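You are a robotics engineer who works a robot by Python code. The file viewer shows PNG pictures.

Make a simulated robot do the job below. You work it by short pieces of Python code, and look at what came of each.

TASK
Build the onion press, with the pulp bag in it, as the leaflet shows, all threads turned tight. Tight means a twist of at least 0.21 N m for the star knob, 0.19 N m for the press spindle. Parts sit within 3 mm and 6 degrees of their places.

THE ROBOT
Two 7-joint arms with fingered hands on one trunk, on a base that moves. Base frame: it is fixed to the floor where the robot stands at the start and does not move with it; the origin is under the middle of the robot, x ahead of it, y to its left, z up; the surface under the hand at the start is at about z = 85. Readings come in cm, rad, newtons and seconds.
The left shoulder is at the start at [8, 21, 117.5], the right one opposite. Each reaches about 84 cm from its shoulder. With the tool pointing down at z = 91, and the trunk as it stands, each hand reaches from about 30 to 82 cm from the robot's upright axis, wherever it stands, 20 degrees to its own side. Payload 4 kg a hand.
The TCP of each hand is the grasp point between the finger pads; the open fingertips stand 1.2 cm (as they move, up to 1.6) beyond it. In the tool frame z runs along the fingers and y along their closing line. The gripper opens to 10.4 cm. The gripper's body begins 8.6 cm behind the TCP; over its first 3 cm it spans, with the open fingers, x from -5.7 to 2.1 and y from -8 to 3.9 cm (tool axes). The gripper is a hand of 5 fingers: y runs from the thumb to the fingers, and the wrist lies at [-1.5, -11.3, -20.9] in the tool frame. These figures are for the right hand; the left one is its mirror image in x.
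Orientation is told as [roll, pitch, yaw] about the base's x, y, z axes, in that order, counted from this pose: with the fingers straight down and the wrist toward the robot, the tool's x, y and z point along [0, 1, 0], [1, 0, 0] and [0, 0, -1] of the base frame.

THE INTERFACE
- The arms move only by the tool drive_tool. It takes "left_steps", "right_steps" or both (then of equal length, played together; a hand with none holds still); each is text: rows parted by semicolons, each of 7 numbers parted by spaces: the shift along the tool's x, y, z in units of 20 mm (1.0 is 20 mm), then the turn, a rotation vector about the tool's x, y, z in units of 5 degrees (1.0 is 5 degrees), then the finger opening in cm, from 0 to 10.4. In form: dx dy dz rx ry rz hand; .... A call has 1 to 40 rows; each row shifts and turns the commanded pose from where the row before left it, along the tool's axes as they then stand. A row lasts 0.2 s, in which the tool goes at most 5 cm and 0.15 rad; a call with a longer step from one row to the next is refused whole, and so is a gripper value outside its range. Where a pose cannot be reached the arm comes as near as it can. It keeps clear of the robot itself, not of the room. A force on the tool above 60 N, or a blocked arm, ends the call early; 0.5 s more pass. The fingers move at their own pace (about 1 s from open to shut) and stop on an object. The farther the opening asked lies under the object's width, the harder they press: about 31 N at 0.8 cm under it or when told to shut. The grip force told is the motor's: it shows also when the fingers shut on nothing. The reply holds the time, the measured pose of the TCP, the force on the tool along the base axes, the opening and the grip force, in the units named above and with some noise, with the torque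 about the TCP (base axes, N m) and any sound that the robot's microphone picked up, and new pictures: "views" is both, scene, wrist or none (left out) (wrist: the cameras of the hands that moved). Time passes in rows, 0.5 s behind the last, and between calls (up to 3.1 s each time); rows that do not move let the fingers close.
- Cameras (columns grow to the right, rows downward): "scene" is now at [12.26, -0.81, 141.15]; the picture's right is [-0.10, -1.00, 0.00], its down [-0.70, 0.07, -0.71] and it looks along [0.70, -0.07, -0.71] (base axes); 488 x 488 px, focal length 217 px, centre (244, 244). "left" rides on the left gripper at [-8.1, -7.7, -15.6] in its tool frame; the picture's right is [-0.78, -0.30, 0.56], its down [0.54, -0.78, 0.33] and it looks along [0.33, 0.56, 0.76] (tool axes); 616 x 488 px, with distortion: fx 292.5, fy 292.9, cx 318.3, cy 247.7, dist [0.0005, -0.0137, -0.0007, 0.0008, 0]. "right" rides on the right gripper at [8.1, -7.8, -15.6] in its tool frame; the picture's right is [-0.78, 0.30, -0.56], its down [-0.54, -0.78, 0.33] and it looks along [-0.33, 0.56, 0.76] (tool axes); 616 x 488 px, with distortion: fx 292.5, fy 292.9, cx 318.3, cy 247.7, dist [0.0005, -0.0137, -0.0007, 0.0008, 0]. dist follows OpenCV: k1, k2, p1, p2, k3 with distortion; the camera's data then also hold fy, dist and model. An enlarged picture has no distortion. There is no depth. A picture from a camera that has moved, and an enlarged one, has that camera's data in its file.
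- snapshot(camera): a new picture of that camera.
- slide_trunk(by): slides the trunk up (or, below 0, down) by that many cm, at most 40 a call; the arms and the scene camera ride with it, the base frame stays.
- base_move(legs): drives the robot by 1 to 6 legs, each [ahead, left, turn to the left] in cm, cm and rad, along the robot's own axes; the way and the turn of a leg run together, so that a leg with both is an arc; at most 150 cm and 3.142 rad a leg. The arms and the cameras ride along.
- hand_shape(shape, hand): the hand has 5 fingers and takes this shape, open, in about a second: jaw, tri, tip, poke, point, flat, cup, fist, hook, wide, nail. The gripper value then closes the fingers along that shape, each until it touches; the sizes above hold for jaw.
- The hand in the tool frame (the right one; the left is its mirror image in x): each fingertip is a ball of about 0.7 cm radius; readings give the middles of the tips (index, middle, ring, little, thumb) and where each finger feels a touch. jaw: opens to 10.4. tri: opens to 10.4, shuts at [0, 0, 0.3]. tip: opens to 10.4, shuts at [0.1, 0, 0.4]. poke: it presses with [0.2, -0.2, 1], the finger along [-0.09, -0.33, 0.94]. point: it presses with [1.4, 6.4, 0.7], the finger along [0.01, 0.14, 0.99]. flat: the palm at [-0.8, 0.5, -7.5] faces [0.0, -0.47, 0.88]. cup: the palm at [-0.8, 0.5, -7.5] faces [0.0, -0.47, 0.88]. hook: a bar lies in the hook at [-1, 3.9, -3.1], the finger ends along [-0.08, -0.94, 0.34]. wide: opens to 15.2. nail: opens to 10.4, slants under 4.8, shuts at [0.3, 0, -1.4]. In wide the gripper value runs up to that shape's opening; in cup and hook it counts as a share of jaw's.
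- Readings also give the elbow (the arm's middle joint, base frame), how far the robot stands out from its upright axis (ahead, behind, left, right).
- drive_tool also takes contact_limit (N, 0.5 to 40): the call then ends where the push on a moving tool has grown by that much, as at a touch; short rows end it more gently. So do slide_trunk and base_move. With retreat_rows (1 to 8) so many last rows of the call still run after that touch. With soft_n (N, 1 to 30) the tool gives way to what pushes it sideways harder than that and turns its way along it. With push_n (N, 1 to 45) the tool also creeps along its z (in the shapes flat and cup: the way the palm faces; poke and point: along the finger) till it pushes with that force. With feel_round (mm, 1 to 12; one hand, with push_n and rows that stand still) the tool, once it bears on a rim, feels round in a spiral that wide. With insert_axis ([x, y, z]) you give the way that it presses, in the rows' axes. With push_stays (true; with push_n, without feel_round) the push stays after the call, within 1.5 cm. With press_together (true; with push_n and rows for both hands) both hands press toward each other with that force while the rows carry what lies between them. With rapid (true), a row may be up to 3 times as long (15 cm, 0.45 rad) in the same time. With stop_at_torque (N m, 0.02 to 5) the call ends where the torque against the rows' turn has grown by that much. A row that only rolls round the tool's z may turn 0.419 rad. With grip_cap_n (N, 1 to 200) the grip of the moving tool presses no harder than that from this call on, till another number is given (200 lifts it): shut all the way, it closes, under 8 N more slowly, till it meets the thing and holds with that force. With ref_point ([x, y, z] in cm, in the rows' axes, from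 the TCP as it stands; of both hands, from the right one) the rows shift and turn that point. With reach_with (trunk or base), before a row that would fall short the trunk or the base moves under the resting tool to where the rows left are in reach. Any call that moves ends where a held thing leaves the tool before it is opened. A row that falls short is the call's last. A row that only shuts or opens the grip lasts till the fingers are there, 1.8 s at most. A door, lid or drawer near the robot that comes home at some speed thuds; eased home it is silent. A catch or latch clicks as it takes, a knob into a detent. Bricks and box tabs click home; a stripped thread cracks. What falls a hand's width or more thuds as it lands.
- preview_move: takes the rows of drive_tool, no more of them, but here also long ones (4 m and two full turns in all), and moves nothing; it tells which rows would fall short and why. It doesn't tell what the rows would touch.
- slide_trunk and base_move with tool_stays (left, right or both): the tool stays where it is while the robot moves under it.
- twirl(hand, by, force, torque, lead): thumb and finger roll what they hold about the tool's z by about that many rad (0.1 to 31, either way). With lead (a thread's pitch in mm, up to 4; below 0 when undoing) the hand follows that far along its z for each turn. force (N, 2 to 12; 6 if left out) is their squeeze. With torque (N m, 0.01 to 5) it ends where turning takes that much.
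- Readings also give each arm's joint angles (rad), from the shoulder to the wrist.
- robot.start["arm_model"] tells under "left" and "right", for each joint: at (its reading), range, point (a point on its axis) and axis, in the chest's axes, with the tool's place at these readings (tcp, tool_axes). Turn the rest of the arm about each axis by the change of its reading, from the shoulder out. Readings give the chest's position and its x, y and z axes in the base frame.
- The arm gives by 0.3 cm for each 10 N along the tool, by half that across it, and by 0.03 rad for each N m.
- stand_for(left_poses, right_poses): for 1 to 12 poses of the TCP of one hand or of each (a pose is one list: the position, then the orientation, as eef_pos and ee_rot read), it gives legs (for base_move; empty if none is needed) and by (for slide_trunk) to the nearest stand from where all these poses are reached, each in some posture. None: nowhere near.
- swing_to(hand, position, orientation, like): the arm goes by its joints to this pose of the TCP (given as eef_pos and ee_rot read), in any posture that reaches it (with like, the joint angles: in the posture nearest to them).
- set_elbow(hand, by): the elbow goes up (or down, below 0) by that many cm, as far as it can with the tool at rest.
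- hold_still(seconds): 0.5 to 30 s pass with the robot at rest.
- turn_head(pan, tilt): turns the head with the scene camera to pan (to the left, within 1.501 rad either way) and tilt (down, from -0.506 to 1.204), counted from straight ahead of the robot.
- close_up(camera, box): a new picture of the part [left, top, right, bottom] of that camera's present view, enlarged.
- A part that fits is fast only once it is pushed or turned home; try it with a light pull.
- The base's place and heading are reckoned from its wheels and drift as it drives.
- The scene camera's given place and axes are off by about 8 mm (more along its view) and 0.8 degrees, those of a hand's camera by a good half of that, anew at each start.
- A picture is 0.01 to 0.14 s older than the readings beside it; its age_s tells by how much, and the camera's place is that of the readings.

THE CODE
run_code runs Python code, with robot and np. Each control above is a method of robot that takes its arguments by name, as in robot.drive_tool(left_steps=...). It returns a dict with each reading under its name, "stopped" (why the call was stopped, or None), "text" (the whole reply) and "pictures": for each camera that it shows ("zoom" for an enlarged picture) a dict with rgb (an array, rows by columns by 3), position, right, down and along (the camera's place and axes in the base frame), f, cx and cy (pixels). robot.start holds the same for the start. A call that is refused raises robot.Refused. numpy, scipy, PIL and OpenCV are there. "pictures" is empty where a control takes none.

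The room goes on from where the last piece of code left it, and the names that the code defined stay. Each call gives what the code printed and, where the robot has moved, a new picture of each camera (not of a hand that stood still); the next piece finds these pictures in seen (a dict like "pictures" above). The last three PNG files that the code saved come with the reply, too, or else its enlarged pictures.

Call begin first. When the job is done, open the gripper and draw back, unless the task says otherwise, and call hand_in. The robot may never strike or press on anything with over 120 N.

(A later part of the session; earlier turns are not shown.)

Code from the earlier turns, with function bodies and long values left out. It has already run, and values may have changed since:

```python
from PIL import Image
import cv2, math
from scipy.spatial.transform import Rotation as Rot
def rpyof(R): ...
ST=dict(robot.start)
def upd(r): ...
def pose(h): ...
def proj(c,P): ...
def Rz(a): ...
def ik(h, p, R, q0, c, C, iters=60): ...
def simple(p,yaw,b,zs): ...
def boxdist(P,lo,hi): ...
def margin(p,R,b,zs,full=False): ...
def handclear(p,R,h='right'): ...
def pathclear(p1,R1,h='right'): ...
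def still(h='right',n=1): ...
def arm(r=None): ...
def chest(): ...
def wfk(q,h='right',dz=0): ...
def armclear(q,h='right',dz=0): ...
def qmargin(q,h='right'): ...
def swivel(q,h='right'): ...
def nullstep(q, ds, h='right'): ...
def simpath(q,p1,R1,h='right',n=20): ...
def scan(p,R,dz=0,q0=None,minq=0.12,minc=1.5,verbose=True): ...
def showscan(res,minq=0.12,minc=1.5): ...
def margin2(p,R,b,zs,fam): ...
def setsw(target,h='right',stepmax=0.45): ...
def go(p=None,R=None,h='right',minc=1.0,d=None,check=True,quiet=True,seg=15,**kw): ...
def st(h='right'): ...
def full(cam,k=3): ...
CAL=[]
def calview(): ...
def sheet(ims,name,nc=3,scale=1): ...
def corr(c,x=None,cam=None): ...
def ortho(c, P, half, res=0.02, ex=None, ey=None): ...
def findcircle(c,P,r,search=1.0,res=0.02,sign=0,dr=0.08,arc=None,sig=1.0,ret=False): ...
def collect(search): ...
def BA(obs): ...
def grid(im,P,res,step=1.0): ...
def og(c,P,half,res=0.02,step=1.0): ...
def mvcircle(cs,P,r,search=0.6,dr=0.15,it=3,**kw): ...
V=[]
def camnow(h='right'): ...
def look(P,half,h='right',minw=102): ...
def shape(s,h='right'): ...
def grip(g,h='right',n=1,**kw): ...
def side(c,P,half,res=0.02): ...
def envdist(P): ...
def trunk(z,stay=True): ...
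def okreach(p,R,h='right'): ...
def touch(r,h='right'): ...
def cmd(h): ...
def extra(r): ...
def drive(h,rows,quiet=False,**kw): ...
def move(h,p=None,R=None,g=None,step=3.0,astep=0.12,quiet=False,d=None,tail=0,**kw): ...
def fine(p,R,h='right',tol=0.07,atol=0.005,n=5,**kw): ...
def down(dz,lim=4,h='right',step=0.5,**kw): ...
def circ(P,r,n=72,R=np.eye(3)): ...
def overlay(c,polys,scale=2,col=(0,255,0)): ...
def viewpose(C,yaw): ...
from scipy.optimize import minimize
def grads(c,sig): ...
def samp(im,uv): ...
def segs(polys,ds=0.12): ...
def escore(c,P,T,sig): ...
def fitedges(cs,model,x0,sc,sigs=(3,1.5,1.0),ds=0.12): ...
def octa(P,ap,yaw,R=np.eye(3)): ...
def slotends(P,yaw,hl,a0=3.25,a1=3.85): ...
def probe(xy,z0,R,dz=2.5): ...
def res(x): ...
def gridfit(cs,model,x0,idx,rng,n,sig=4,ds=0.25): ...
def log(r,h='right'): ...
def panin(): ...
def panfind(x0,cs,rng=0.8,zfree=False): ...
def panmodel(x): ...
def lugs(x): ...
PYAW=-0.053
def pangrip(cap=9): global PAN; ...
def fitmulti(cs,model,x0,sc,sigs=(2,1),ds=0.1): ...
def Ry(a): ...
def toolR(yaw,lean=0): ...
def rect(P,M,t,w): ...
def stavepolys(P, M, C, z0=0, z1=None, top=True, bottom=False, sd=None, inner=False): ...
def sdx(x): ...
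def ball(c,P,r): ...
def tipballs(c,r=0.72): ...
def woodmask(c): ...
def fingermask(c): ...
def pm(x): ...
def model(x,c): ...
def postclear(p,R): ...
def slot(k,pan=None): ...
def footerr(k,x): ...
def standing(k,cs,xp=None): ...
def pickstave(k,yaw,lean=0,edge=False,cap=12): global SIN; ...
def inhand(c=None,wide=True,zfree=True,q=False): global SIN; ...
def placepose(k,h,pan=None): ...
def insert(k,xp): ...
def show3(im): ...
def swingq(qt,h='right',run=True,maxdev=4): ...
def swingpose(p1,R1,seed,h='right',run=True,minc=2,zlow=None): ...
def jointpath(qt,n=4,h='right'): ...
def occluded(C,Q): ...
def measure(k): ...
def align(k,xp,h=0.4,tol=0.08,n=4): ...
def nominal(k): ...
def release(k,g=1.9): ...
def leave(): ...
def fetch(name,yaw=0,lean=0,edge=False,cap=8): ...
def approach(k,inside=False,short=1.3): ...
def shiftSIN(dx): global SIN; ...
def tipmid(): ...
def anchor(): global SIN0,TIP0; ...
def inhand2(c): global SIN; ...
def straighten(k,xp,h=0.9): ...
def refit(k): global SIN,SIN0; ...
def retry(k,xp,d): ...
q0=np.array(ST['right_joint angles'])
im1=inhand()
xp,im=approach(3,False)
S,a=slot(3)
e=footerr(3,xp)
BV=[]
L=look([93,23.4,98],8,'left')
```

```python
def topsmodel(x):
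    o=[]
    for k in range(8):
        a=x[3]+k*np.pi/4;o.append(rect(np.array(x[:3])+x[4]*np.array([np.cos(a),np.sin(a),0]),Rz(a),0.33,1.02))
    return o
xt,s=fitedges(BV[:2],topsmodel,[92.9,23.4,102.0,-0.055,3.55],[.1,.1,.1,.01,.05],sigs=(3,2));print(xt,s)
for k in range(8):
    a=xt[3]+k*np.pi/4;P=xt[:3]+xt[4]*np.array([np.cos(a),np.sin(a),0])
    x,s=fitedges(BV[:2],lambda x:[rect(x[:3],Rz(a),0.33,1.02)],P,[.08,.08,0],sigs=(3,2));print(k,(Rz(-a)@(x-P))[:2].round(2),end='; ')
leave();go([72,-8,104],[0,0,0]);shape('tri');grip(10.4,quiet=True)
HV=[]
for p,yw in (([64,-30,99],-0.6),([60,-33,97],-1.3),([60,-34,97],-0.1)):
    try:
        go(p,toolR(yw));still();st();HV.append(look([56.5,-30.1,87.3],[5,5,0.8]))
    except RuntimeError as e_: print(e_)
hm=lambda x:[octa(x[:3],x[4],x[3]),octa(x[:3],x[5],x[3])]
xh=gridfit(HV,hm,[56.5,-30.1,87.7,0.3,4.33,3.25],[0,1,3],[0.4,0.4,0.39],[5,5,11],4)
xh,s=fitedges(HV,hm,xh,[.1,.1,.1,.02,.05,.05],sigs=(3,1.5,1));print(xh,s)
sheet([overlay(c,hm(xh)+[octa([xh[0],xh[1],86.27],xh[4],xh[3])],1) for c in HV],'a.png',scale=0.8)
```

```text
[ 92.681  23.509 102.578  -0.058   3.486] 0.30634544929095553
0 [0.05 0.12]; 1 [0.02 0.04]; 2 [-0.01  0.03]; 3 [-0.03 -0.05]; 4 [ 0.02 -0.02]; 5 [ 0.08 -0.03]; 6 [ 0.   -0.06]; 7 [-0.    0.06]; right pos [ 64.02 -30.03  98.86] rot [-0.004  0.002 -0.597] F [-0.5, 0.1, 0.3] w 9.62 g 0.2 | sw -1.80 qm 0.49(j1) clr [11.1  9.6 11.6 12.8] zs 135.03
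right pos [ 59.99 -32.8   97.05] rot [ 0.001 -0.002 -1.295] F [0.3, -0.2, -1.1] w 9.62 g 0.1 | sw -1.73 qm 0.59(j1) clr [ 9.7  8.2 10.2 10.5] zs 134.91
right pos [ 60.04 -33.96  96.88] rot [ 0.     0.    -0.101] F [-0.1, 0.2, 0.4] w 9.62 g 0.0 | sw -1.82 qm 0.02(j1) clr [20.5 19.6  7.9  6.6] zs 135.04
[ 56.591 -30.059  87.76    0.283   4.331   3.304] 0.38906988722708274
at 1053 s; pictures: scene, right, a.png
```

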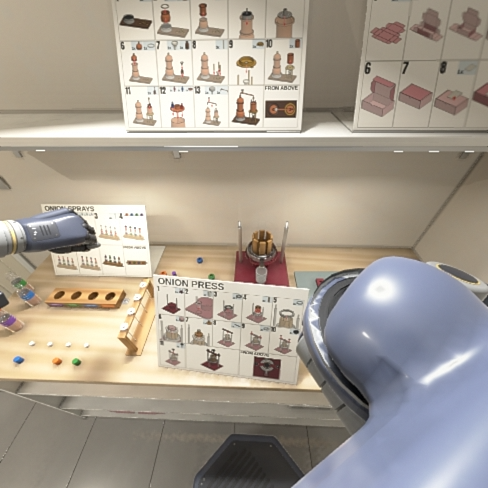

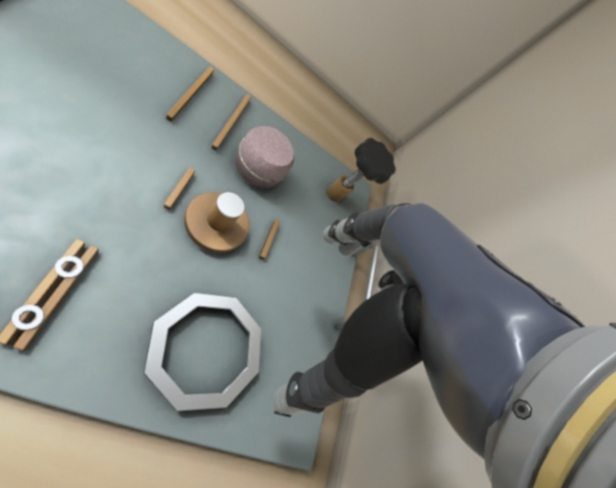

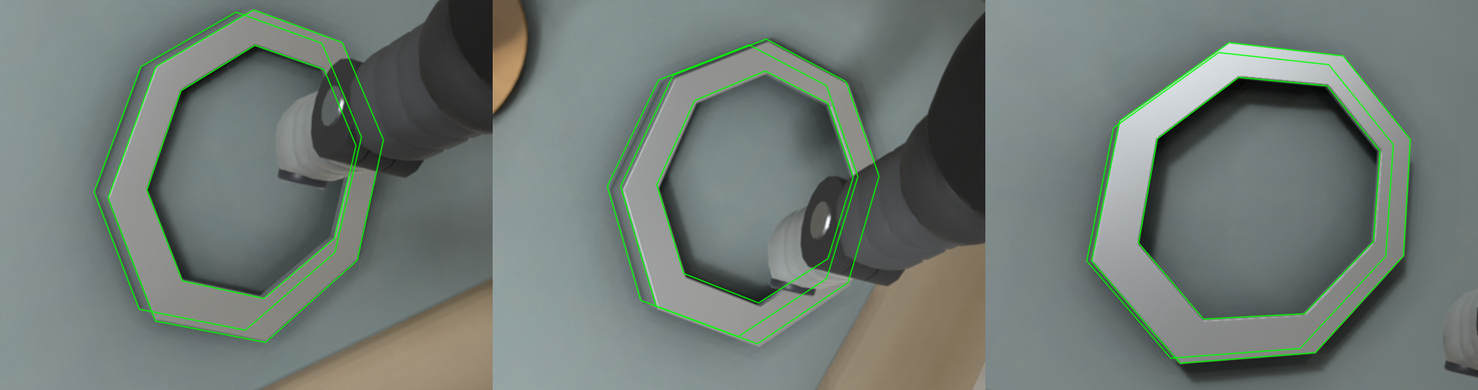

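```python
Rh=toolR(xh[3]-np.pi/2);go([59,-31,96],toolR(-0.7));go([56.6,-30.1,93],Rh);grip(10.4,n=3,quiet=True);print(ST['right_fingertips'],ST['right_width']);st()
t=np.array(ST['right_fingertips']);ym=(min(t[0,1],t[1,1])+t[4,1])/2;print(ym)
T=np.array([xh[0],xh[1],0])-Rh@[-0.1,ym,0]
go(T+[0,0,90.5],Rh);fine(T+[0,0,90.5],Rh);a=look([56.5,-30.1,87.3],[5.5,5.5,0.8])
x,s=fitedges([a],hm,xh,[.1,.1,0,.01,0,0],sigs=(3,1.5));print(x,s)
T=np.array([x[0],x[1],0])-Rh@[-0.1,ym,0];fine(T+[0,0,89.6],Rh)
r=down(2.3,2.5,step=0.2);log(r)
a=look([56.5,-30.1,87.3],[6,6,0.8]);Image.fromarray(a['rgb']).save('a.png')
```

```text
[[0.78, 5.98, 0.28], [-0.91, 5.86, 0.41], [-2.51, -0.64, -5.6], [-3.56, -0.78, -6.25], [0.05, -6.04, 0.07]] 9.62
right pos [ 56.61 -29.99  92.99] rot [-0.001  0.002 -1.283] F [0.6, 0.0, 0.5] w 9.62 g 0.0 | sw -1.70 qm 0.62(j1) clr [7.9 6.4 8.4 9.4] zs 135.01
-0.08999999999999986
[ 56.578 -30.059  87.76    0.285   4.331   3.304] 0.39529208576618263
t=1071.9 right pos [56.67, -30.06, 87.27] rot [0.0, -0.003, -1.288] F [0.1, 0.5, 0.0] T [-0.03, 0.02, -0.01] w 9.62 g 0.0 stop: None
 z [56.67, -30.06, 87.27] F [0.1, 0.5, 0.0] T [-0.03, 0.02, -0.01] w 9.62 g 0.0 [[0.78, 5.98, 0.28], [-0.91, 5.86, 0.41], [-2.51, -0.64, -5.6], [-3.56, -0.78, -6.25], [0.05, -6.04, 0.07]] ['[-, [-1.11, 6.22, 1.27], -, -, -]']
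at 1072 s; pictures: scene, right, a.png
```

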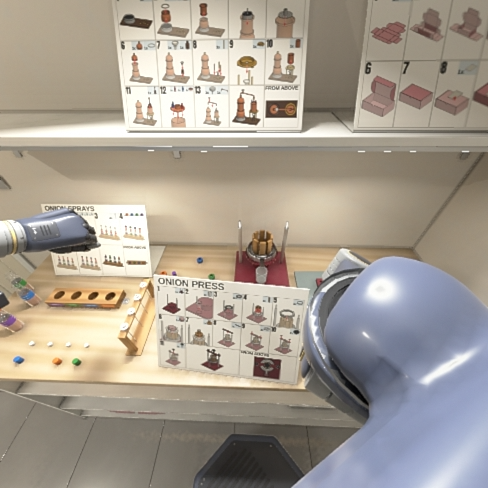

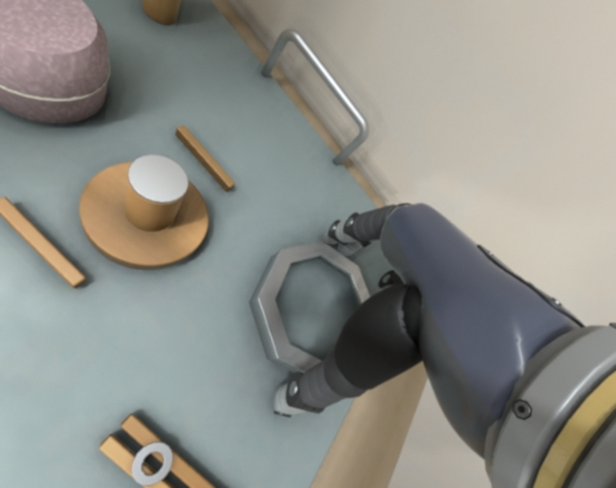

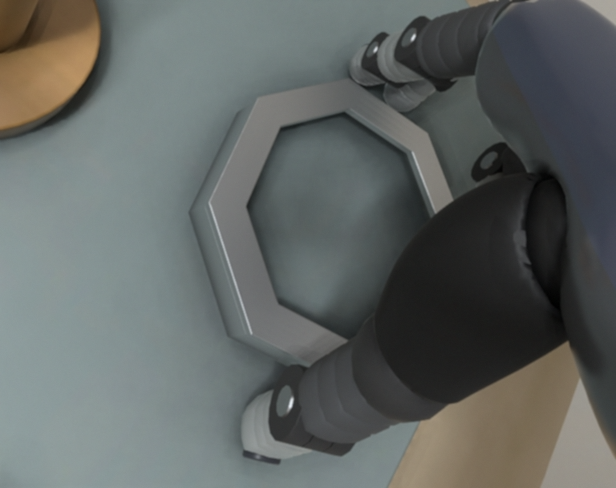

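```python
move('right',d=[0,0,0.15],quiet=True)
for g_ in (9.0,8.3,7.7): r=grip(g_,n=3,grip_cap_n=9,quiet=True)
log(r)
r=move('right',d=[0,0,1.2],step=0.3,tail=4,quiet=True);log(r)
def hoopm(x):
    M=Rot.from_rotvec([x[4],x[5],0]).as_matrix();return [np.array(x[:3])+q@M.T for q in (octa([0,0,0],4.33,x[3]),octa([0,0,0],3.30,x[3]))]
def hoopin(zfree=True,wide=False):
    global HT_
    p,R=pose('right');a=look(p,[5.5,5.5,1]);M=R@HT_[1];x0=np.r_[p+R@HT_[0],math.atan2(M[1,0],M[0,0]),-M[1,2],M[0,2]]
    if wide: x0=gridfit([a],hoopm,x0,[0,1],[0.4,0.4],[7,7],3)
    x,s=fitedges([a],hoopm,x0,[.08,.08,.08*zfree,.015,.015,.015],sigs=(3,1.5,1))
    HT_=(R.T@(x[:3]-p),R.T@Rot.from_rotvec([x[4],x[5],0]).as_matrix()@Rz(x[3]));print('hoop',x,'in tool',HT_[0],round(s,3));return a,x
p,R=pose('right');HT_=(np.array([-0.1,-0.1,-0.3]),R.T@Rz(xh[3]-np.pi/2))
a,x=hoopin(wide=True)
r=upd(robot.hold_still(seconds=10));log(r);a,x=hoopin()
Image.fromarray(overlay(a,hoopm(x),1)).save('a.png')
```

```text
z [56.6, -30.08, 87.35] F [-0.2, 0.5, 0.2] T [-0.01, 0.03, -0.02] w 8.56 g 8.7 [[0.82, 5.0, 0.36], [-0.93, 5.07, 0.43], [-2.53, -0.54, -6.48], [-3.66, -0.65, -7.17], [0.01, -4.73, 0.26]] ['[[0.88, 4.42, 0.07], [-0.91, 4.48, 0.39], -, -, [0.04, -4.26, 0.06]]'] 
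 z [56.71, -30.01, 88.7] F [0.1, 0.0, -0.3] T [0.03, 0.0, -0.01] w 8.56 g 9.4 [[0.93, 4.88, 0.35], [-0.93, 5.07, 0.43], [-2.53, -0.54, -6.48], [-3.66, -0.65, -7.17], [0.01, -4.73, 0.26]] ['[[0.89, 4.44, 0.09], [-0.92, 4.42, 0.4], -, -, [0.06, -4.38, 0.11]]'] 
hoop [ 56.532 -30.078  88.892  -1.281  -0.011   0.004] in tool [-0.19   0.016 -0.192] 0.272
 z [56.7, -30.0, 88.7] F [-0.3, -0.7, -0.5] T [0.03, 0.01, -0.01] w 8.56 g 8.9 [[0.77, 4.92, 0.42], [-0.8, 4.91, 0.41], [-2.48, -0.37, -6.64], [-3.66, -0.65, -7.17], [0.01, -4.73, 0.26]] ['[[0.89, 4.42, 0.09], [-0.88, 4.36, 0.46], -, -, [0.01, -4.24, 0.08]]'] 
hoop [ 56.508 -30.101  88.86   -1.281  -0.014   0.001] in tool [-0.213  0.044 -0.16 ] 0.272
at 1090 s; pictures: scene, right, a.png
```

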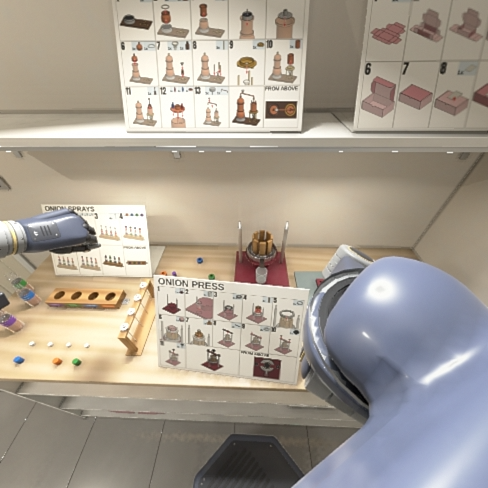

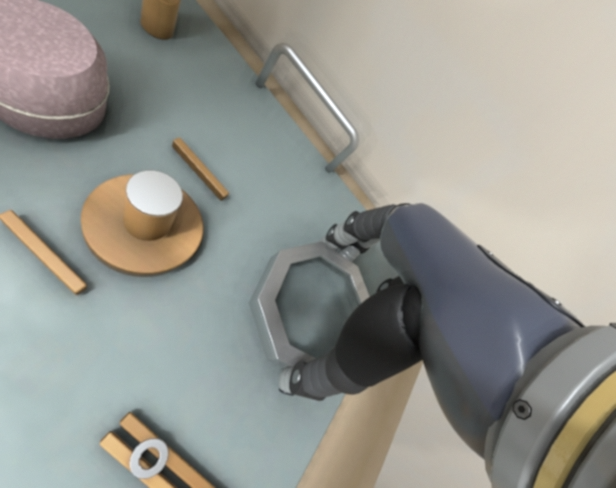

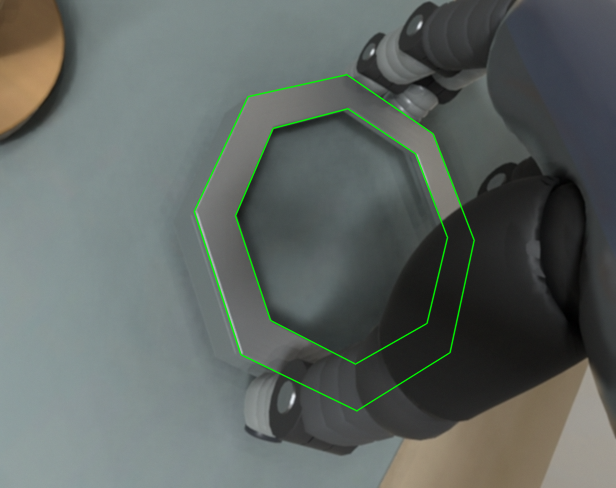

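```python
go([59,-27,98],Rh,step=2);go([68,-14,103],toolR(-0.4),step=2);go([76,6,105],toolR(0.0),step=2);trunk(138)
if not -1.9<swivel(ST['right_joint angles'])<-1.3: setsw(-1.6)
go([82,22,106],toolR(0),step=2)
def hooppose(C,z):
    R=Rz(PYAW)@HT_[1].T;return np.array([C[0],C[1],z])-R@HT_[0],R
BC=np.array([92.92,23.48])
a,x=hoopin()
T,Rt=hooppose(BC,105.5);print(T,rpyof(Rt),postclear(T-[0,0,3],Rt))
go(T+[-6,0,0.5],Rt,step=2);go(T,Rt,step=1.2,contact_limit=3);fine(T,Rt,n=2);st()
a,x=hoopin();c=look([92.9,23.5,101],[5.5,5.5,3]);L=look([93,23.4,101],8,'left')
xt2,s=fitedges([c],topsmodel,[92.92,23.48,102.05,-0.055,3.5],[.1,.1,0,.01,0],sigs=(3,2));print(xt2,s)
sheet([overlay(c,hoopm(x)+topsmodel(xt2),1.3),side(L,[93,23.4,101],(8,7.3),0.023)],'a.png')
```

```text
hoop [ 81.87   21.916 106.206   0.006  -0.001   0.   ] in tool [-0.044 -0.02  -0.206] 0.287
[ 92.943  23.523 105.294] [-0.001  0.001 -0.057] 2.806063971193958
right pos [ 92.95  23.42 105.22] rot [ 0.     0.    -0.054] F [0.4, 0.3, 0.0] w 8.58 g 9.1 | sw -1.55 qm 0.79(j2) clr [17.  15.5  6.8  4.9] zs 137.98
hoop [ 92.817  23.267 105.471  -0.046  -0.01   -0.012] in tool [-0.16  -0.125 -0.251] 0.283
[ 92.944  23.415 102.05   -0.056   3.5  ] 0.267351672888959
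at 1108 s; pictures: scene, right, left, a.png
```

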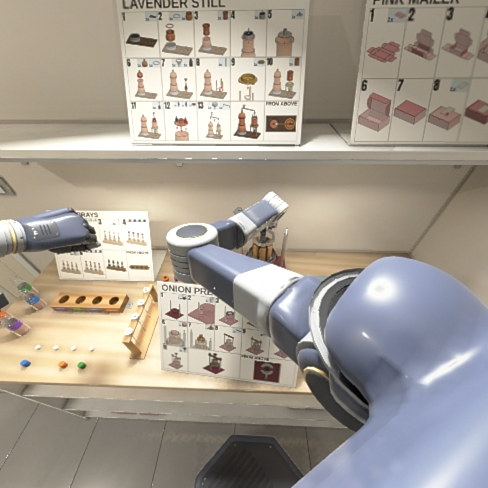

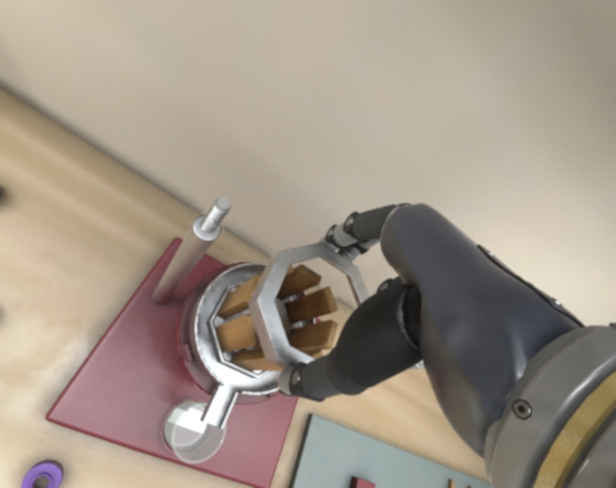

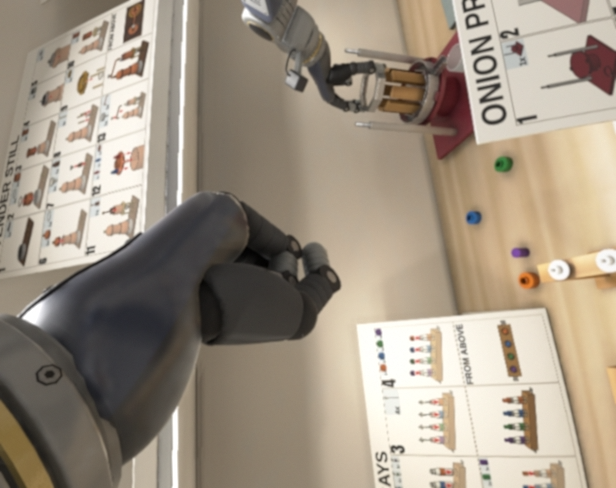

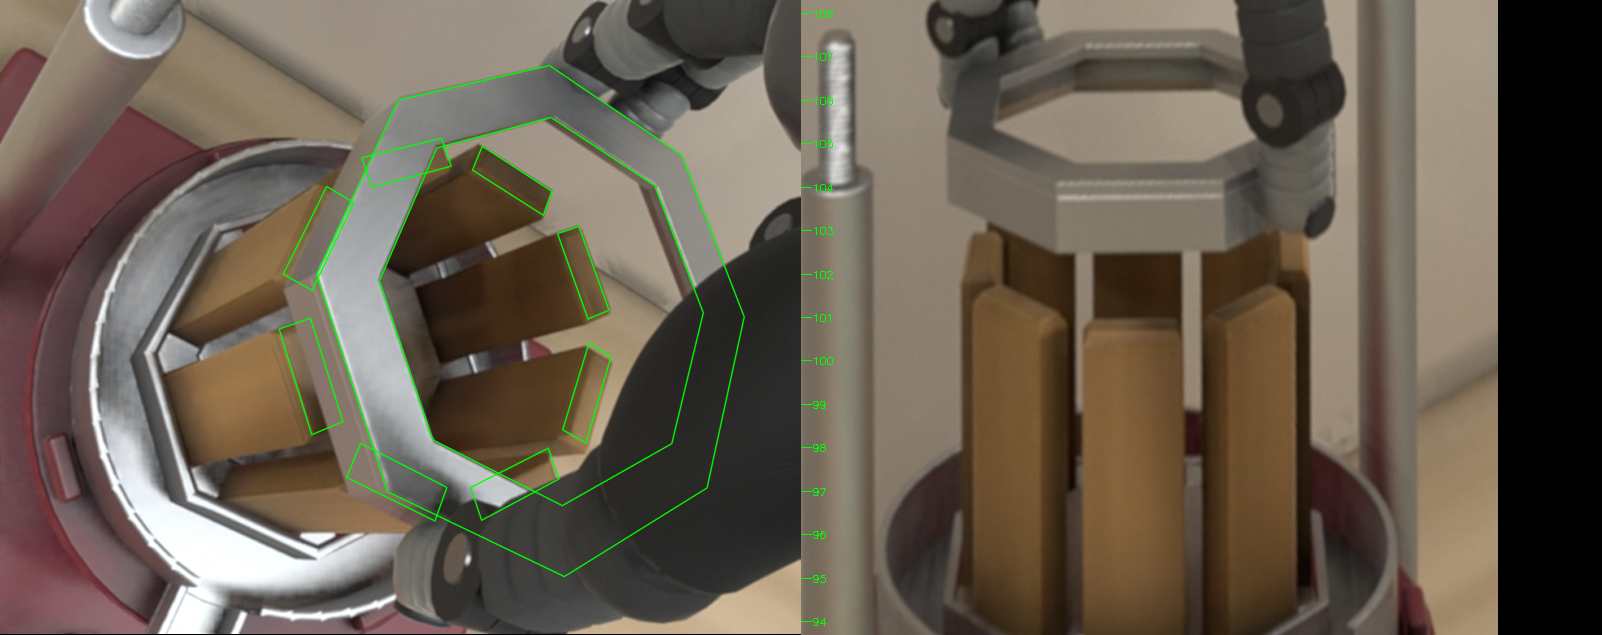

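```python
T=pose('right')[0]+[0.12,0.15,-1.5];move('right',T,Rt,step=0.5,quiet=True,contact_limit=3);fine(T,Rt,n=2,tol=0.05)
a,x=hoopin();c=look([92.9,23.5,101],[5.5,5.5,3])
xt2,s=fitedges([c],lambda x:[topsmodel(x)[k] for k in (0,5,6,7)],xt2,[.06,.06,0,0,0],sigs=(3,2));e=x[:2]-xt2[:2];print(xt2,s,'err',e)
L=look([93,23.4,101],8,'left');i1=side(L,[93,23.4,102],(6,4),0.02)
if np.linalg.norm(e)<0.3: move('right',d=[-0.7*e[0],-0.7*e[1],0],quiet=True,tail=1)
r=down(2.0,3.5,step=0.12);log(r)
a,x=hoopin();L=look([93,23.4,101],8,'left')
sheet([i1,side(L,[93,23.4,102],(6,4),0.02),overlay(a,hoopm(x),1)],'a.png',scale=0.8)
```

```text
hoop [ 92.876  23.478 104.079  -0.058  -0.007  -0.003] in tool [-0.203 -0.173 -0.319] 0.29
[ 92.932  23.476 102.05   -0.056   3.5  ] 0.33943031802194457 err [-0.056  0.002]
  >> stopped in row 17 (right hand): the force on the tool changed by as much as was asked; the commanded pose now lies on the row's line, as far along as the tool got
t=1115.4 right pos [93.12, 23.62, 102.05] rot [-0.001, -0.001, -0.059] F [-1.0, 0.0, 0.4] T [-0.01, -0.09, 0.02] w 8.62 g 9.2 stop: stopped in row 17 (right hand): the force on the tool changed by as much as was asked; the commanded pose now lies on the row's line, as far along as the tool got
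 z [93.12, 23.62, 102.05] F [-1.0, 0.0, 0.4] T [-0.01, -0.09, 0.02] w 8.62 g 9.2 [[0.78, 4.92, 0.53], [-0.79, 4.87, 0.49], [-2.48, -0.37, -6.64], [-3.66, -0.65, -7.17], [0.0, -4.88, 0.28]] ['[[0.79, 4.34, 0.07], [-0.82, 4.36, 0.54], -, -, [-0.02, -4.33, 0.02]]'] stopped in row 17 (right hand): the force on the tool changed by as much as was asked; the commanded pose now lies on the row's line, as far along as the tool got
hoop [ 93.06   23.429 102.235  -0.05    0.001  -0.017] in tool [-0.194 -0.049 -0.185] 0.288
at 1115 s; pictures: scene, right, a.png
```

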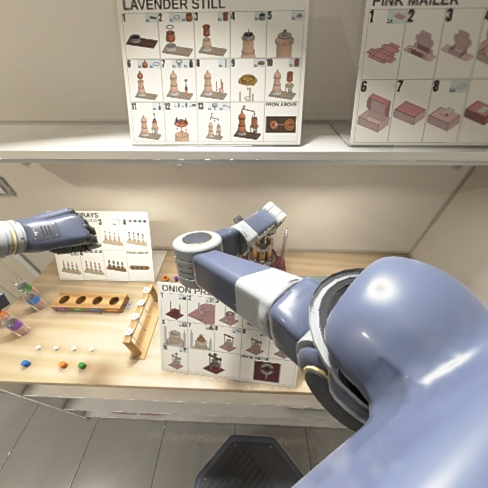

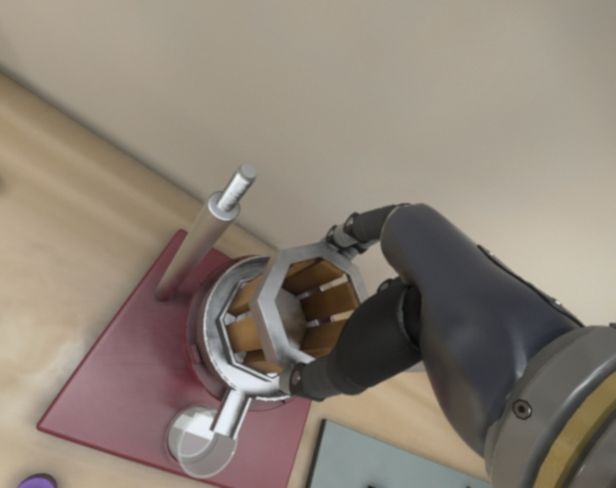

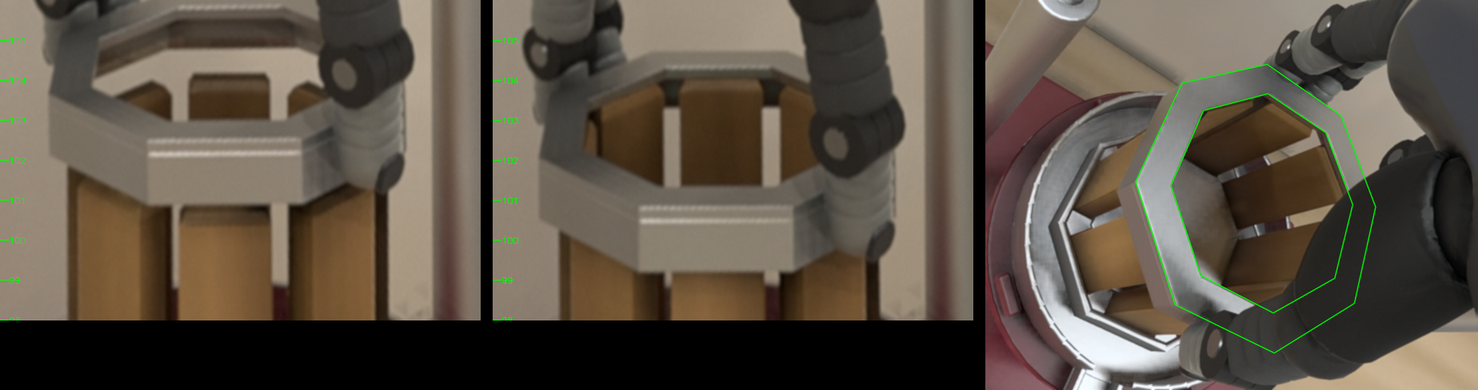

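```python
r=down(0.5,6,step=0.1)
grip(9.3,n=2,quiet=True);grip(10.2,n=2,quiet=True);move('right',d=[0,0,4],step=1,quiet=True)
go([87,22,107.5],toolR(-0.1));still();c1=look([92.9,23.5,102.3],[5,5,1])
shape('tip');grip(8,quiet=True)
go([87,19,109],toolR(-0.5));still();c2=look([92.9,23.5,102.3],[5,5,1])
go([87,27,108],toolR(0.7),minc=0.8);still();c3=look([92.9,23.5,102.3],[5,5,1])
HOOP,s=fitedges([c1,c2,c3],hoopm,[92.95,23.45,102.3,-0.055,0,0],[.1,.1,.1,.01,.01,.01],sigs=(3,1.5,1));print('hoop',HOOP,s)
leave();go([72,-8,104],[0,0,0]);trunk(134);BG=[]
for p,yw in (([76,-22,98],-0.6),([74,-27,97],-1.4),([70,-24,95],-0.5)):
    try:
        go(p,toolR(yw));still();st();BG.append(look([77,-27.6,88],[3.5,3.5,2.5]))
    except RuntimeError as e_: print(e_)
print(mvcircle(BG,[77,-27.7,90],2.4,0.5,dr=0.2))
sheet([overlay(c1,hoopm(HOOP),1)]+[c['rgb'] for c in BG],'a.png',nc=4,scale=0.6)
```

```text
t=1116.6 right pos [93.13, 23.49, 102.01] rot [-0.002, -0.006, -0.055] F [-0.1, -1.1, 6.4] T [0.01, -0.04, 0.04] w 8.58 g 9.3 stop: None
hoop [ 93.159  23.348 102.21   -0.043  -0.022  -0.031] 0.25331033813910014
right pos [ 76.23 -22.11  98.09] rot [-0.001  0.001 -0.605] F [0.1, 0.1, 0.7] w 8.17 g 0.1 | sw -1.69 qm 0.84(j1) clr [ 8.5  7.   9.  14.6] zs 134.19
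right pos [ 73.94 -26.97  97.02] rot [-0.001  0.002 -1.403] F [-0.4, 0.9, 1.2] w 8.17 g 0.1 | sw -1.71 qm 0.83(j1) clr [ 7.6  6.1  8.1 13.3] zs 133.92
right pos [ 69.99 -24.    95.03] rot [-0.005  0.    -0.496] F [-0.6, 0.3, 0.0] w 8.17 g 0.0 | sw -1.71 qm 0.69(j1) clr [ 7.5  6.   8.  11.5] zs 134.17
(array([ 76.808, -27.669,  90.484]), 2.41, [0.151, 0.025, 0.166])
at 1147 s; pictures: scene, right, left, a.png
```

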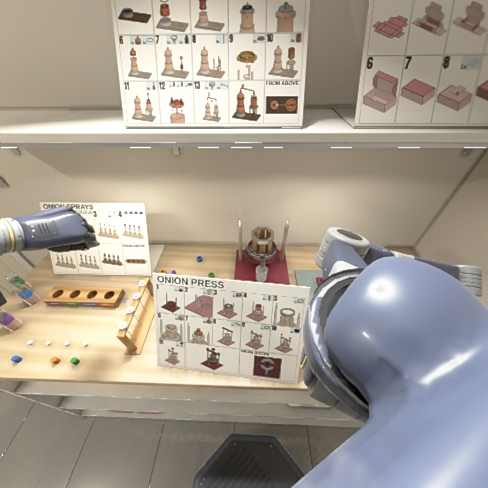

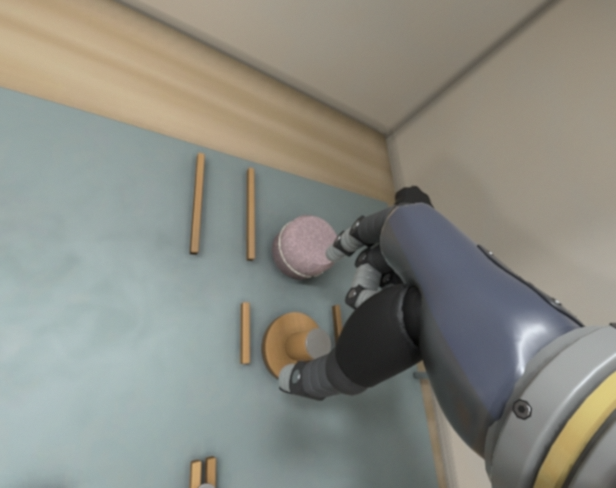

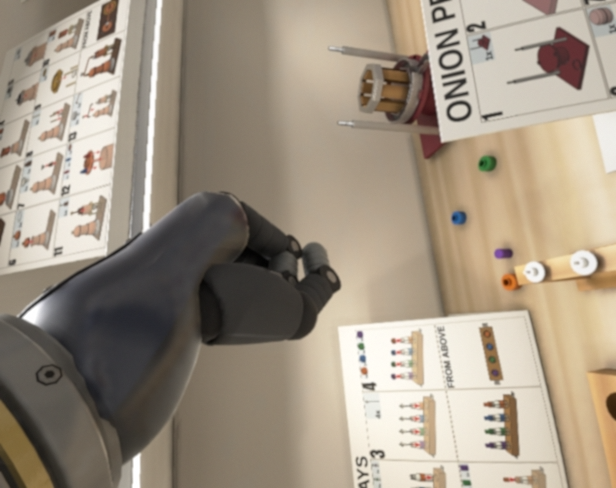

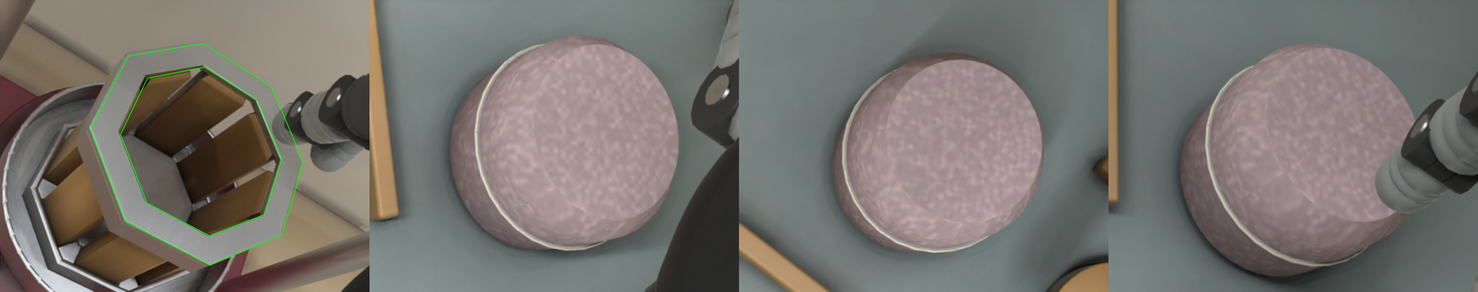

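```python
BG+= [corr(c) for c in V]
xb,s=fitedges(BG[:3],lambda x:[circ([x[0],x[1],x[2]],x[3],40),circ([x[0],x[1],x[4]],x[5],40)],[76.9,-27.6,90.4,2.3,88.4,2.88],[.1,.1,.15,.05,.15,.05],sigs=(4,2,1.5));print(xb,s)
cs=[circ([xb[0],xb[1],z],r_,40) for z,r_ in ((xb[2],xb[3]),(xb[4],xb[5]),(xb[2]-0.8,2.8),(87.0,2.8))]
sheet([overlay(c,cs,1) for c in BG[:3]],'a.png',scale=0.8)
xp_,s=fitedges([c1,c2],hoopm,[92.95,23.45,102.3,-0.055,0,0],[.1,.1,.1,.01,.01,.01],sigs=(3,1.5,1));print(xp_,s)
for c in (c1,c2,c3): print(fitedges([c],hoopm,[92.95,23.45,102.3,-0.055,0,0],[.1,.1,0,.01,0,0],sigs=(5,3,1.5,1)))
```

```text
[ 76.801 -27.743  90.17    2.447  87.897   3.036] 0.23179182730694656
[ 93.154  23.359 102.24   -0.045   0.013  -0.028] 0.3172626900215584
(array([ 93.073,  23.459, 102.3  ,  -0.047,   0.   ,   0.   ]), np.float64(0.3303775651169704))
(array([ 93.163,  23.349, 102.3  ,  -0.051,   0.   ,   0.   ]), np.float64(0.35394361874904096))
(array([ 93.047,  23.532, 102.3  ,  -0.049,   0.   ,   0.   ]), np.float64(0.2037343015725942))
at 1147 s; pictures: a.png
```

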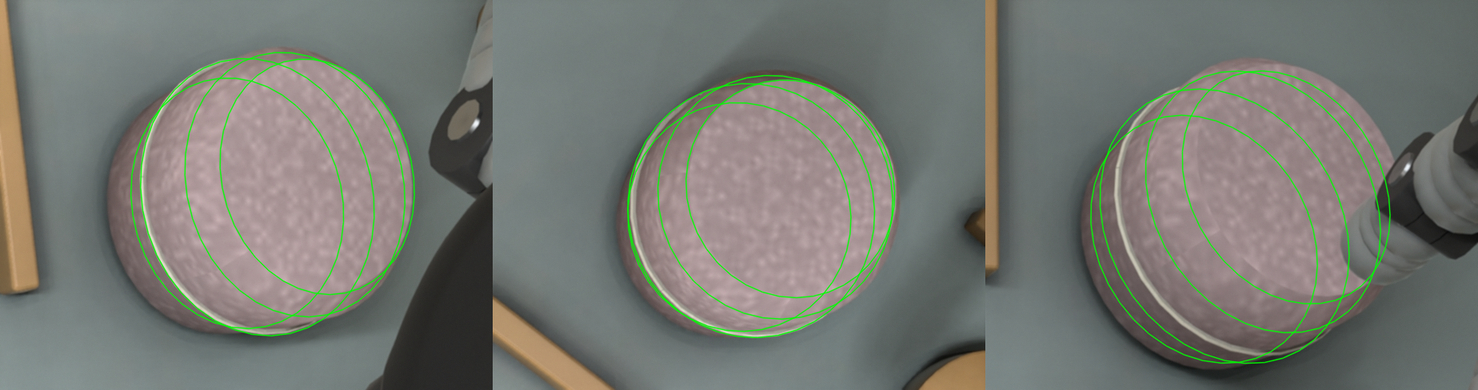

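```python
def pink(c):
    im=cv2.GaussianBlur(c['rgb'],(0,0),1.2).astype(float);return ((im[...,0]-im[...,1])>0.07*im[...,0])&((im[...,2]-im[...,1])>-0.05*im[...,0])
def bagrings(x,M=np.eye(3)):
    # x: top centre(3), height, R, shoulder inset, shoulder height
    h,R_,si,sh=x[3:7];return [circ(np.array(x[:3])-M[:,2]*dz,r_,32,M) for dz,r_ in ((0,R_-si),(sh*0.4,R_-si*0.35),(sh,R_),(h-sh,R_),(h-sh*0.4,R_-si*0.35),(h,R_-si))]
def hullmask(c,rings):
    uv=(proj(c,np.vstack(rings))-0.5);hl=cv2.convexHull((uv*16).astype(np.int32));m=np.zeros(c['rgb'].shape[:2],np.uint8);cv2.fillConvexPoly(m,hl,255,cv2.LINE_AA,4);return m/255.
def crop(c,P,half):
    uv=proj(c,[P])[0];r_=int(half*c['f']/((np.array(P)-c['position'])@c['along'])*1.3);l,t=int(max(0,uv[0]-r_)),int(max(0,uv[1]-r_))
    o={k:v for k,v in c.items() if not k.startswith('_g')};o.update(rgb=c['rgb'][t:t+2*r_,l:l+2*r_],cx=c['cx']-l,cy=c['cy']-t);return o
BGs=BG[:2]+[crop(corr(c),[77,-27.6,88.5],4.5) for c in (V[0],V[2],CAL[0],CAL[2],CAL[4])]
ms=[cv2.morphologyEx(pink(c).astype(np.uint8),cv2.MORPH_CLOSE,np.ones((11,11))).astype(float) for c in BGs]
def f(y):
    x=np.r_[y[:3],y[2]-86.2,y[3:]];return sum(np.abs(hullmask(c,bagrings(x))-m).sum()/m.sum() for c,m in zip(BGs,ms))
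y0=np.array([76.8,-27.7,90.7,2.85,0.55,0.9]);o=minimize(f,y0,method='Nelder-Mead',options=dict(initial_simplex=np.vstack([y0,y0+np.eye(6)*0.15]),xatol=0.01,fatol=1e-4));y=o.x;BAG=np.r_[y[:3],y[2]-86.2,y[3:]];print(BAG,o.fun/len(BGs))
sheet([cv2.resize(overlay(c,bagrings(BAG),1),(300,int(300*c['rgb'].shape[0]/c['rgb'].shape[1]))) for c in BGs[:5]],'a.png',nc=5)
```

```text
[ 76.766 -27.692  90.373   4.173   2.792   0.8     0.532] 0.33034001745626906
at 1147 s; pictures: a.png
```

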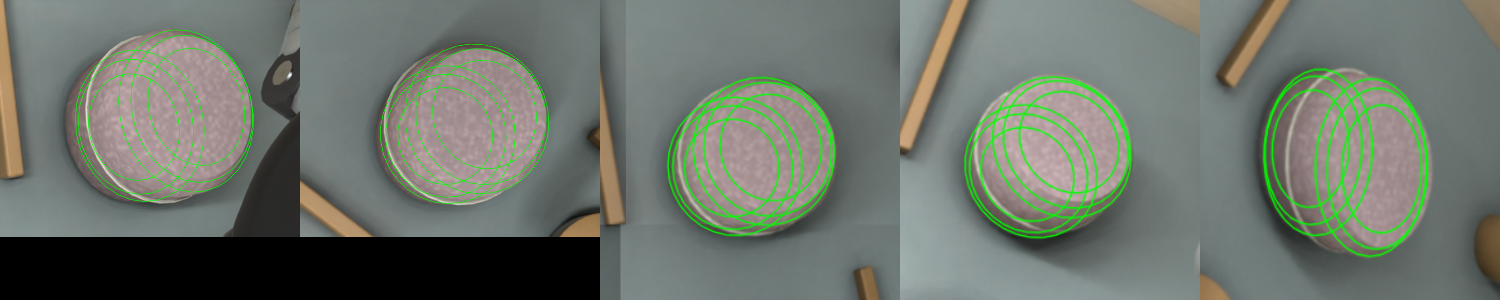

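```python
shape('tri');grip(7.6,n=2,quiet=True);print(ST['right_fingertips'])
Rb=toolR(-1.0);T=np.array([76.77,-27.68,0])-Rb@[-0.05,0,0]
go(T+[0,0,95],Rb);print(okreach(T+[0,0,89.5],Rb));fine(T+[0,0,93],Rb,n=2)
r=down(3.45,3,step=0.4);fine(T+[0,0,89.55],Rb,n=2)
for g_ in (6.0,5.3,4.6): r=grip(g_,n=3,grip_cap_n=7,quiet=True)
log(r)
r=move('right',d=[0,0,2],step=0.4,tail=4,quiet=True);log(r)
p,R=pose('right');a=look(p+[0,0,-1],[4,4,3])
def bagin(a):
    m=cv2.morphologyEx(pink(a).astype(np.uint8),cv2.MORPH_CLOSE,np.ones((11,11))).astype(float);return m
t=np.array([json_ for json_ in eval(touch(r)[0][13:].replace('-,','None,').replace('-]','None]')) if json_]);print(t)
Image.fromarray(overlay(a,bagrings(np.r_[p+R@[-0.05,0,-0.9],4.3,2.8,0.5,0.7]),1)).save('a.png')
```

```text
[[0.83, 4.49, 0.44], [-0.93, 4.49, 0.42], [-2.52, -0.68, -5.49], [-3.65, -0.78, -6.18], [0.04, -4.62, 0.25]]
[ 1.221  1.12   1.626  0.671 -1.063 -0.569 -0.398]
t=1154.8 right pos [76.82, -27.56, 89.58] rot [0.007, -0.001, -1.004] F [-0.2, -0.5, 0.0] T [-0.03, -0.01, 0.03] w 7.6 g 0.0 stop: None
 z [76.82, -27.6, 89.57] F [-0.3, 0.9, -0.4] T [0.04, -0.01, 0.06] w 5.13 g 6.9 [[0.88, 3.39, 0.37], [-0.89, 3.3, 0.45], [-2.5, -0.47, -6.44], [-3.66, -0.55, -6.89], [-0.01, -3.26, 0.35]] ['[[0.75, 2.91, 0.42], [-0.8, 2.84, 0.37], -, -, [0.06, -2.73, 0.27]]'] 
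 z [76.65, -27.63, 91.5] F [0.1, 0.0, -1.2] T [0.04, -0.01, 0.01] w 5.09 g 6.7 [[0.89, 3.48, 0.46], [-0.89, 3.3, 0.45], [-2.49, -0.52, -6.52], [-3.72, -0.59, -6.99], [-0.02, -3.31, 0.23]] ['[[0.8, 2.79, 0.42], [-0.73, 2.87, 0.35], -, -, [0.09, -2.74, 0.34]]'] 
[[ 0.8   2.79  0.42]
 [-0.73  2.87  0.35]
 [ 0.09 -2.74  0.34]]
at 1162 s; pictures: scene, right, a.png
```

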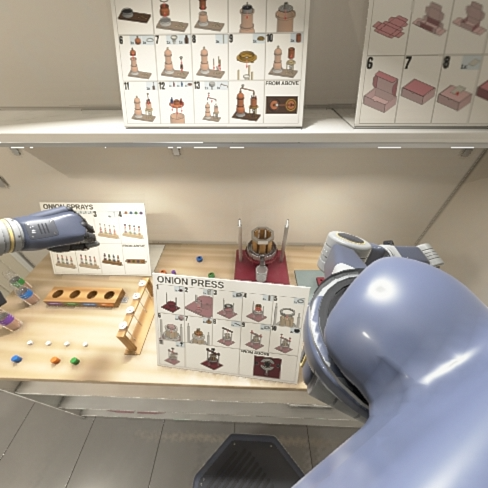

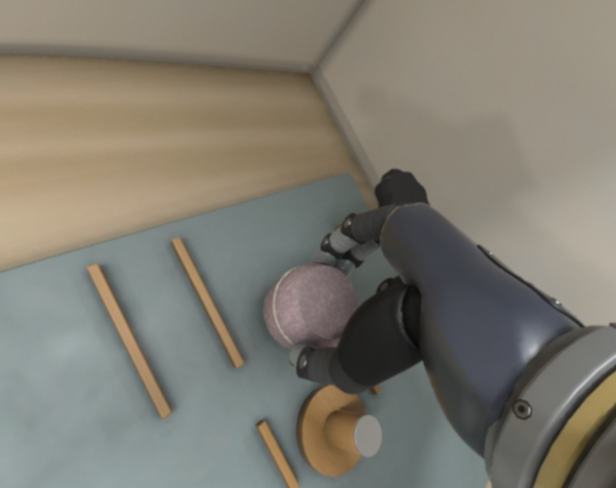

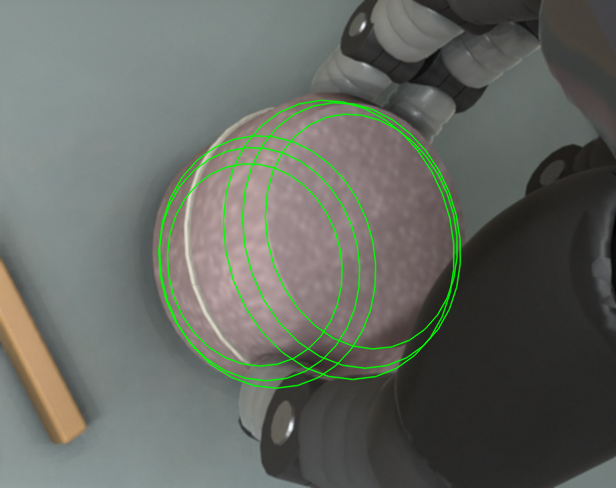

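```python
go([75,-22,101],Rb,step=2);go([74,-8,104],toolR(-0.2),step=2);go([76,6,106],toolR(0.0),step=2);trunk(138)
if not -1.9<swivel(ST['right_joint angles'])<-1.3: setsw(-1.6)
Rt=toolR(PYAW);go([82,22,107.5],Rt,step=2);go([87,23.3,107.5],Rt,step=2);still()
c=look([92.9,23.5,102.3],[5,5,1])
T=np.array([93.05,23.43,106.6])-Rt@[0.02,0.12,0]
go(T,Rt,step=1.2,contact_limit=3);fine(T,Rt,n=2)
r=upd(robot.hold_still(seconds=0.5));log(r)
p,R=pose('right');c=look([92.9,23.5,103.3],[5,5,2]);L=look([93,23.4,101],8,'left')
xh2,s=fitedges([c],hoopm,[93.05,23.43,102.3,-0.05,0,0],[.1,.1,0,.01,0,0],sigs=(4,2,1));print(xh2,s)
sheet([overlay(c,hoopm(xh2)+bagrings(np.r_[p+R@[0.02,0.12,-0.95],4.3,2.86,0.5,0.7]),1),side(L,[93,23.4,103],(7,5.6),0.023)],'a.png')
```

```text
z [92.93, 23.42, 106.52] F [-0.2, -0.6, -0.6] T [0.02, -0.01, -0.02] w 5.05 g 7.0 [[0.89, 3.48, 0.46], [-0.89, 3.3, 0.45], [-2.49, -0.52, -6.52], [-3.72, -0.59, -6.99], [0.06, -3.19, 0.27]] ['[[0.75, 2.86, 0.45], [-0.79, 2.81, 0.49], -, -, [0.14, -2.76, 0.26]]'] 
[ 93.012  23.56  102.3    -0.049   0.      0.   ] 0.28745160313353074
at 1180 s; pictures: scene, right, left, a.png
```

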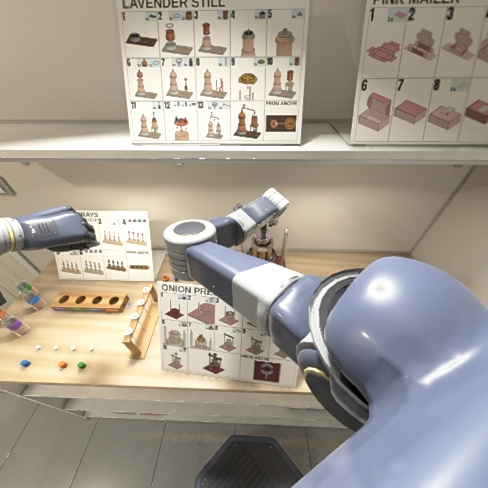

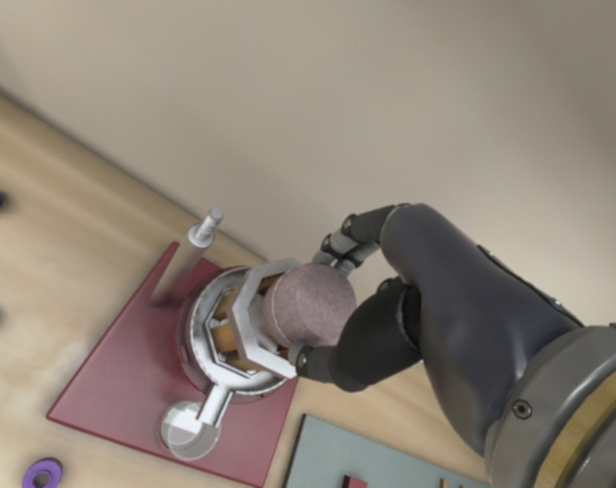

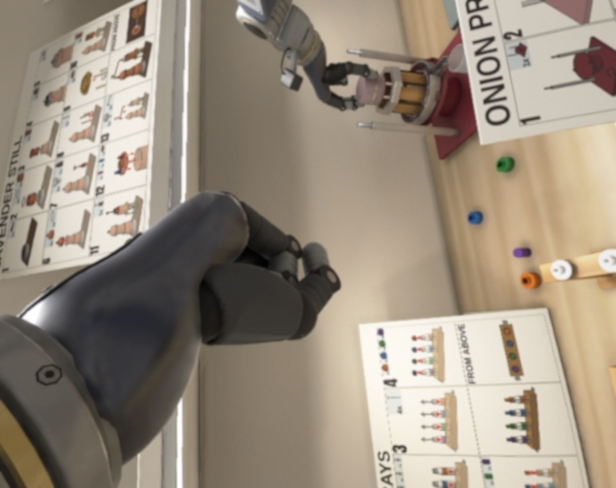

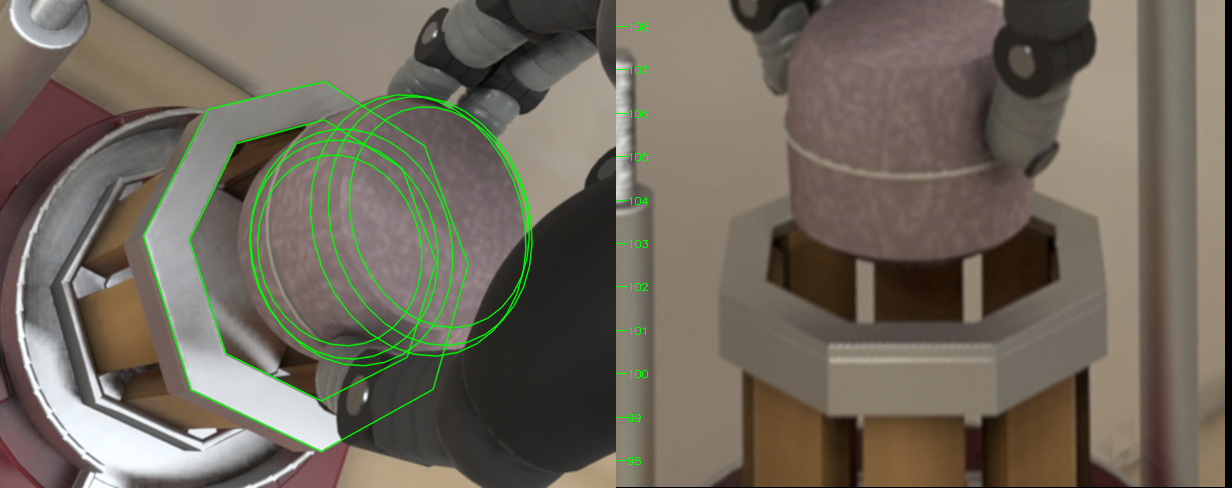

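```python
r=down(3.4,2.5,step=0.25);log(r)
L=look([93,23.4,101],8,'left');i1=side(L,[93,23.4,101],(7,7),0.033)
assert pose('right')[0][2]<103.9
r=grip(5.4,n=3,quiet=True);log(r)
r=grip(6.2,n=3,quiet=True);log(r);print(extra(r))
move('right',d=[0,0,4],step=1,quiet=True);go([91,19,110],toolR(-0.2));still()
c=look([92.9,23.5,100.3],[5,5,3]);L=look([93,23.4,101],8,'left')
sheet([i1,side(L,[93,23.4,99],(7,7),0.033),c['rgb']],'a.png',scale=0.8)
```

```text
>> stopped in row 14 (right hand): the force on the tool changed by as much as was asked; the commanded pose now lies on the row's line, as far along as the tool got
t=1183.4 right pos [92.86, 23.45, 103.6] rot [-0.001, -0.004, -0.052] F [-0.7, -0.4, 0.7] T [0.0, 0.05, 0.01] w 5.05 g 6.5 stop: stopped in row 14 (right hand): the force on the tool changed by as much as was asked; the commanded pose now lies on the row's line, as far along as the tool got
 z [92.86, 23.45, 103.6] F [-0.7, -0.4, 0.7] T [0.0, 0.05, 0.01] w 5.05 g 6.5 [[0.89, 3.48, 0.46], [-0.89, 3.3, 0.45], [-2.49, -0.52, -6.52], [-3.72, -0.59, -6.99], [-0.02, -3.36, 0.35]] ['[[0.71, 2.86, 0.36], [-0.73, 2.75, 0.46], -, -, [0.05, -2.95, 0.42]]'] stopped in row 14 (right hand): the force on the tool changed by as much as was asked; the commanded pose now lies on the row's line, as far along as the tool got
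 z [92.89, 23.41, 103.62] F [0.3, -0.2, -0.2] T [0.03, 0.0, -0.01] w 5.46 g 0.1 [[0.91, 3.53, 0.42], [-0.92, 3.42, 0.38], [-2.57, -0.51, -6.27], [-3.7, -0.71, -6.69], [-0.03, -3.53, 0.3]] [] 
 z [92.93, 23.45, 103.63] F [-0.8, 0.0, 0.7] T [-0.01, 0.02, 0.0] w 6.23 g 0.0 [[0.87, 3.78, 0.51], [-0.98, 3.82, 0.43], [-2.54, -0.76, -5.57], [-3.55, -0.77, -6.38], [-0.06, -3.87, 0.32]] [] 
[]
at 1188 s; pictures: scene, right, a.png
```

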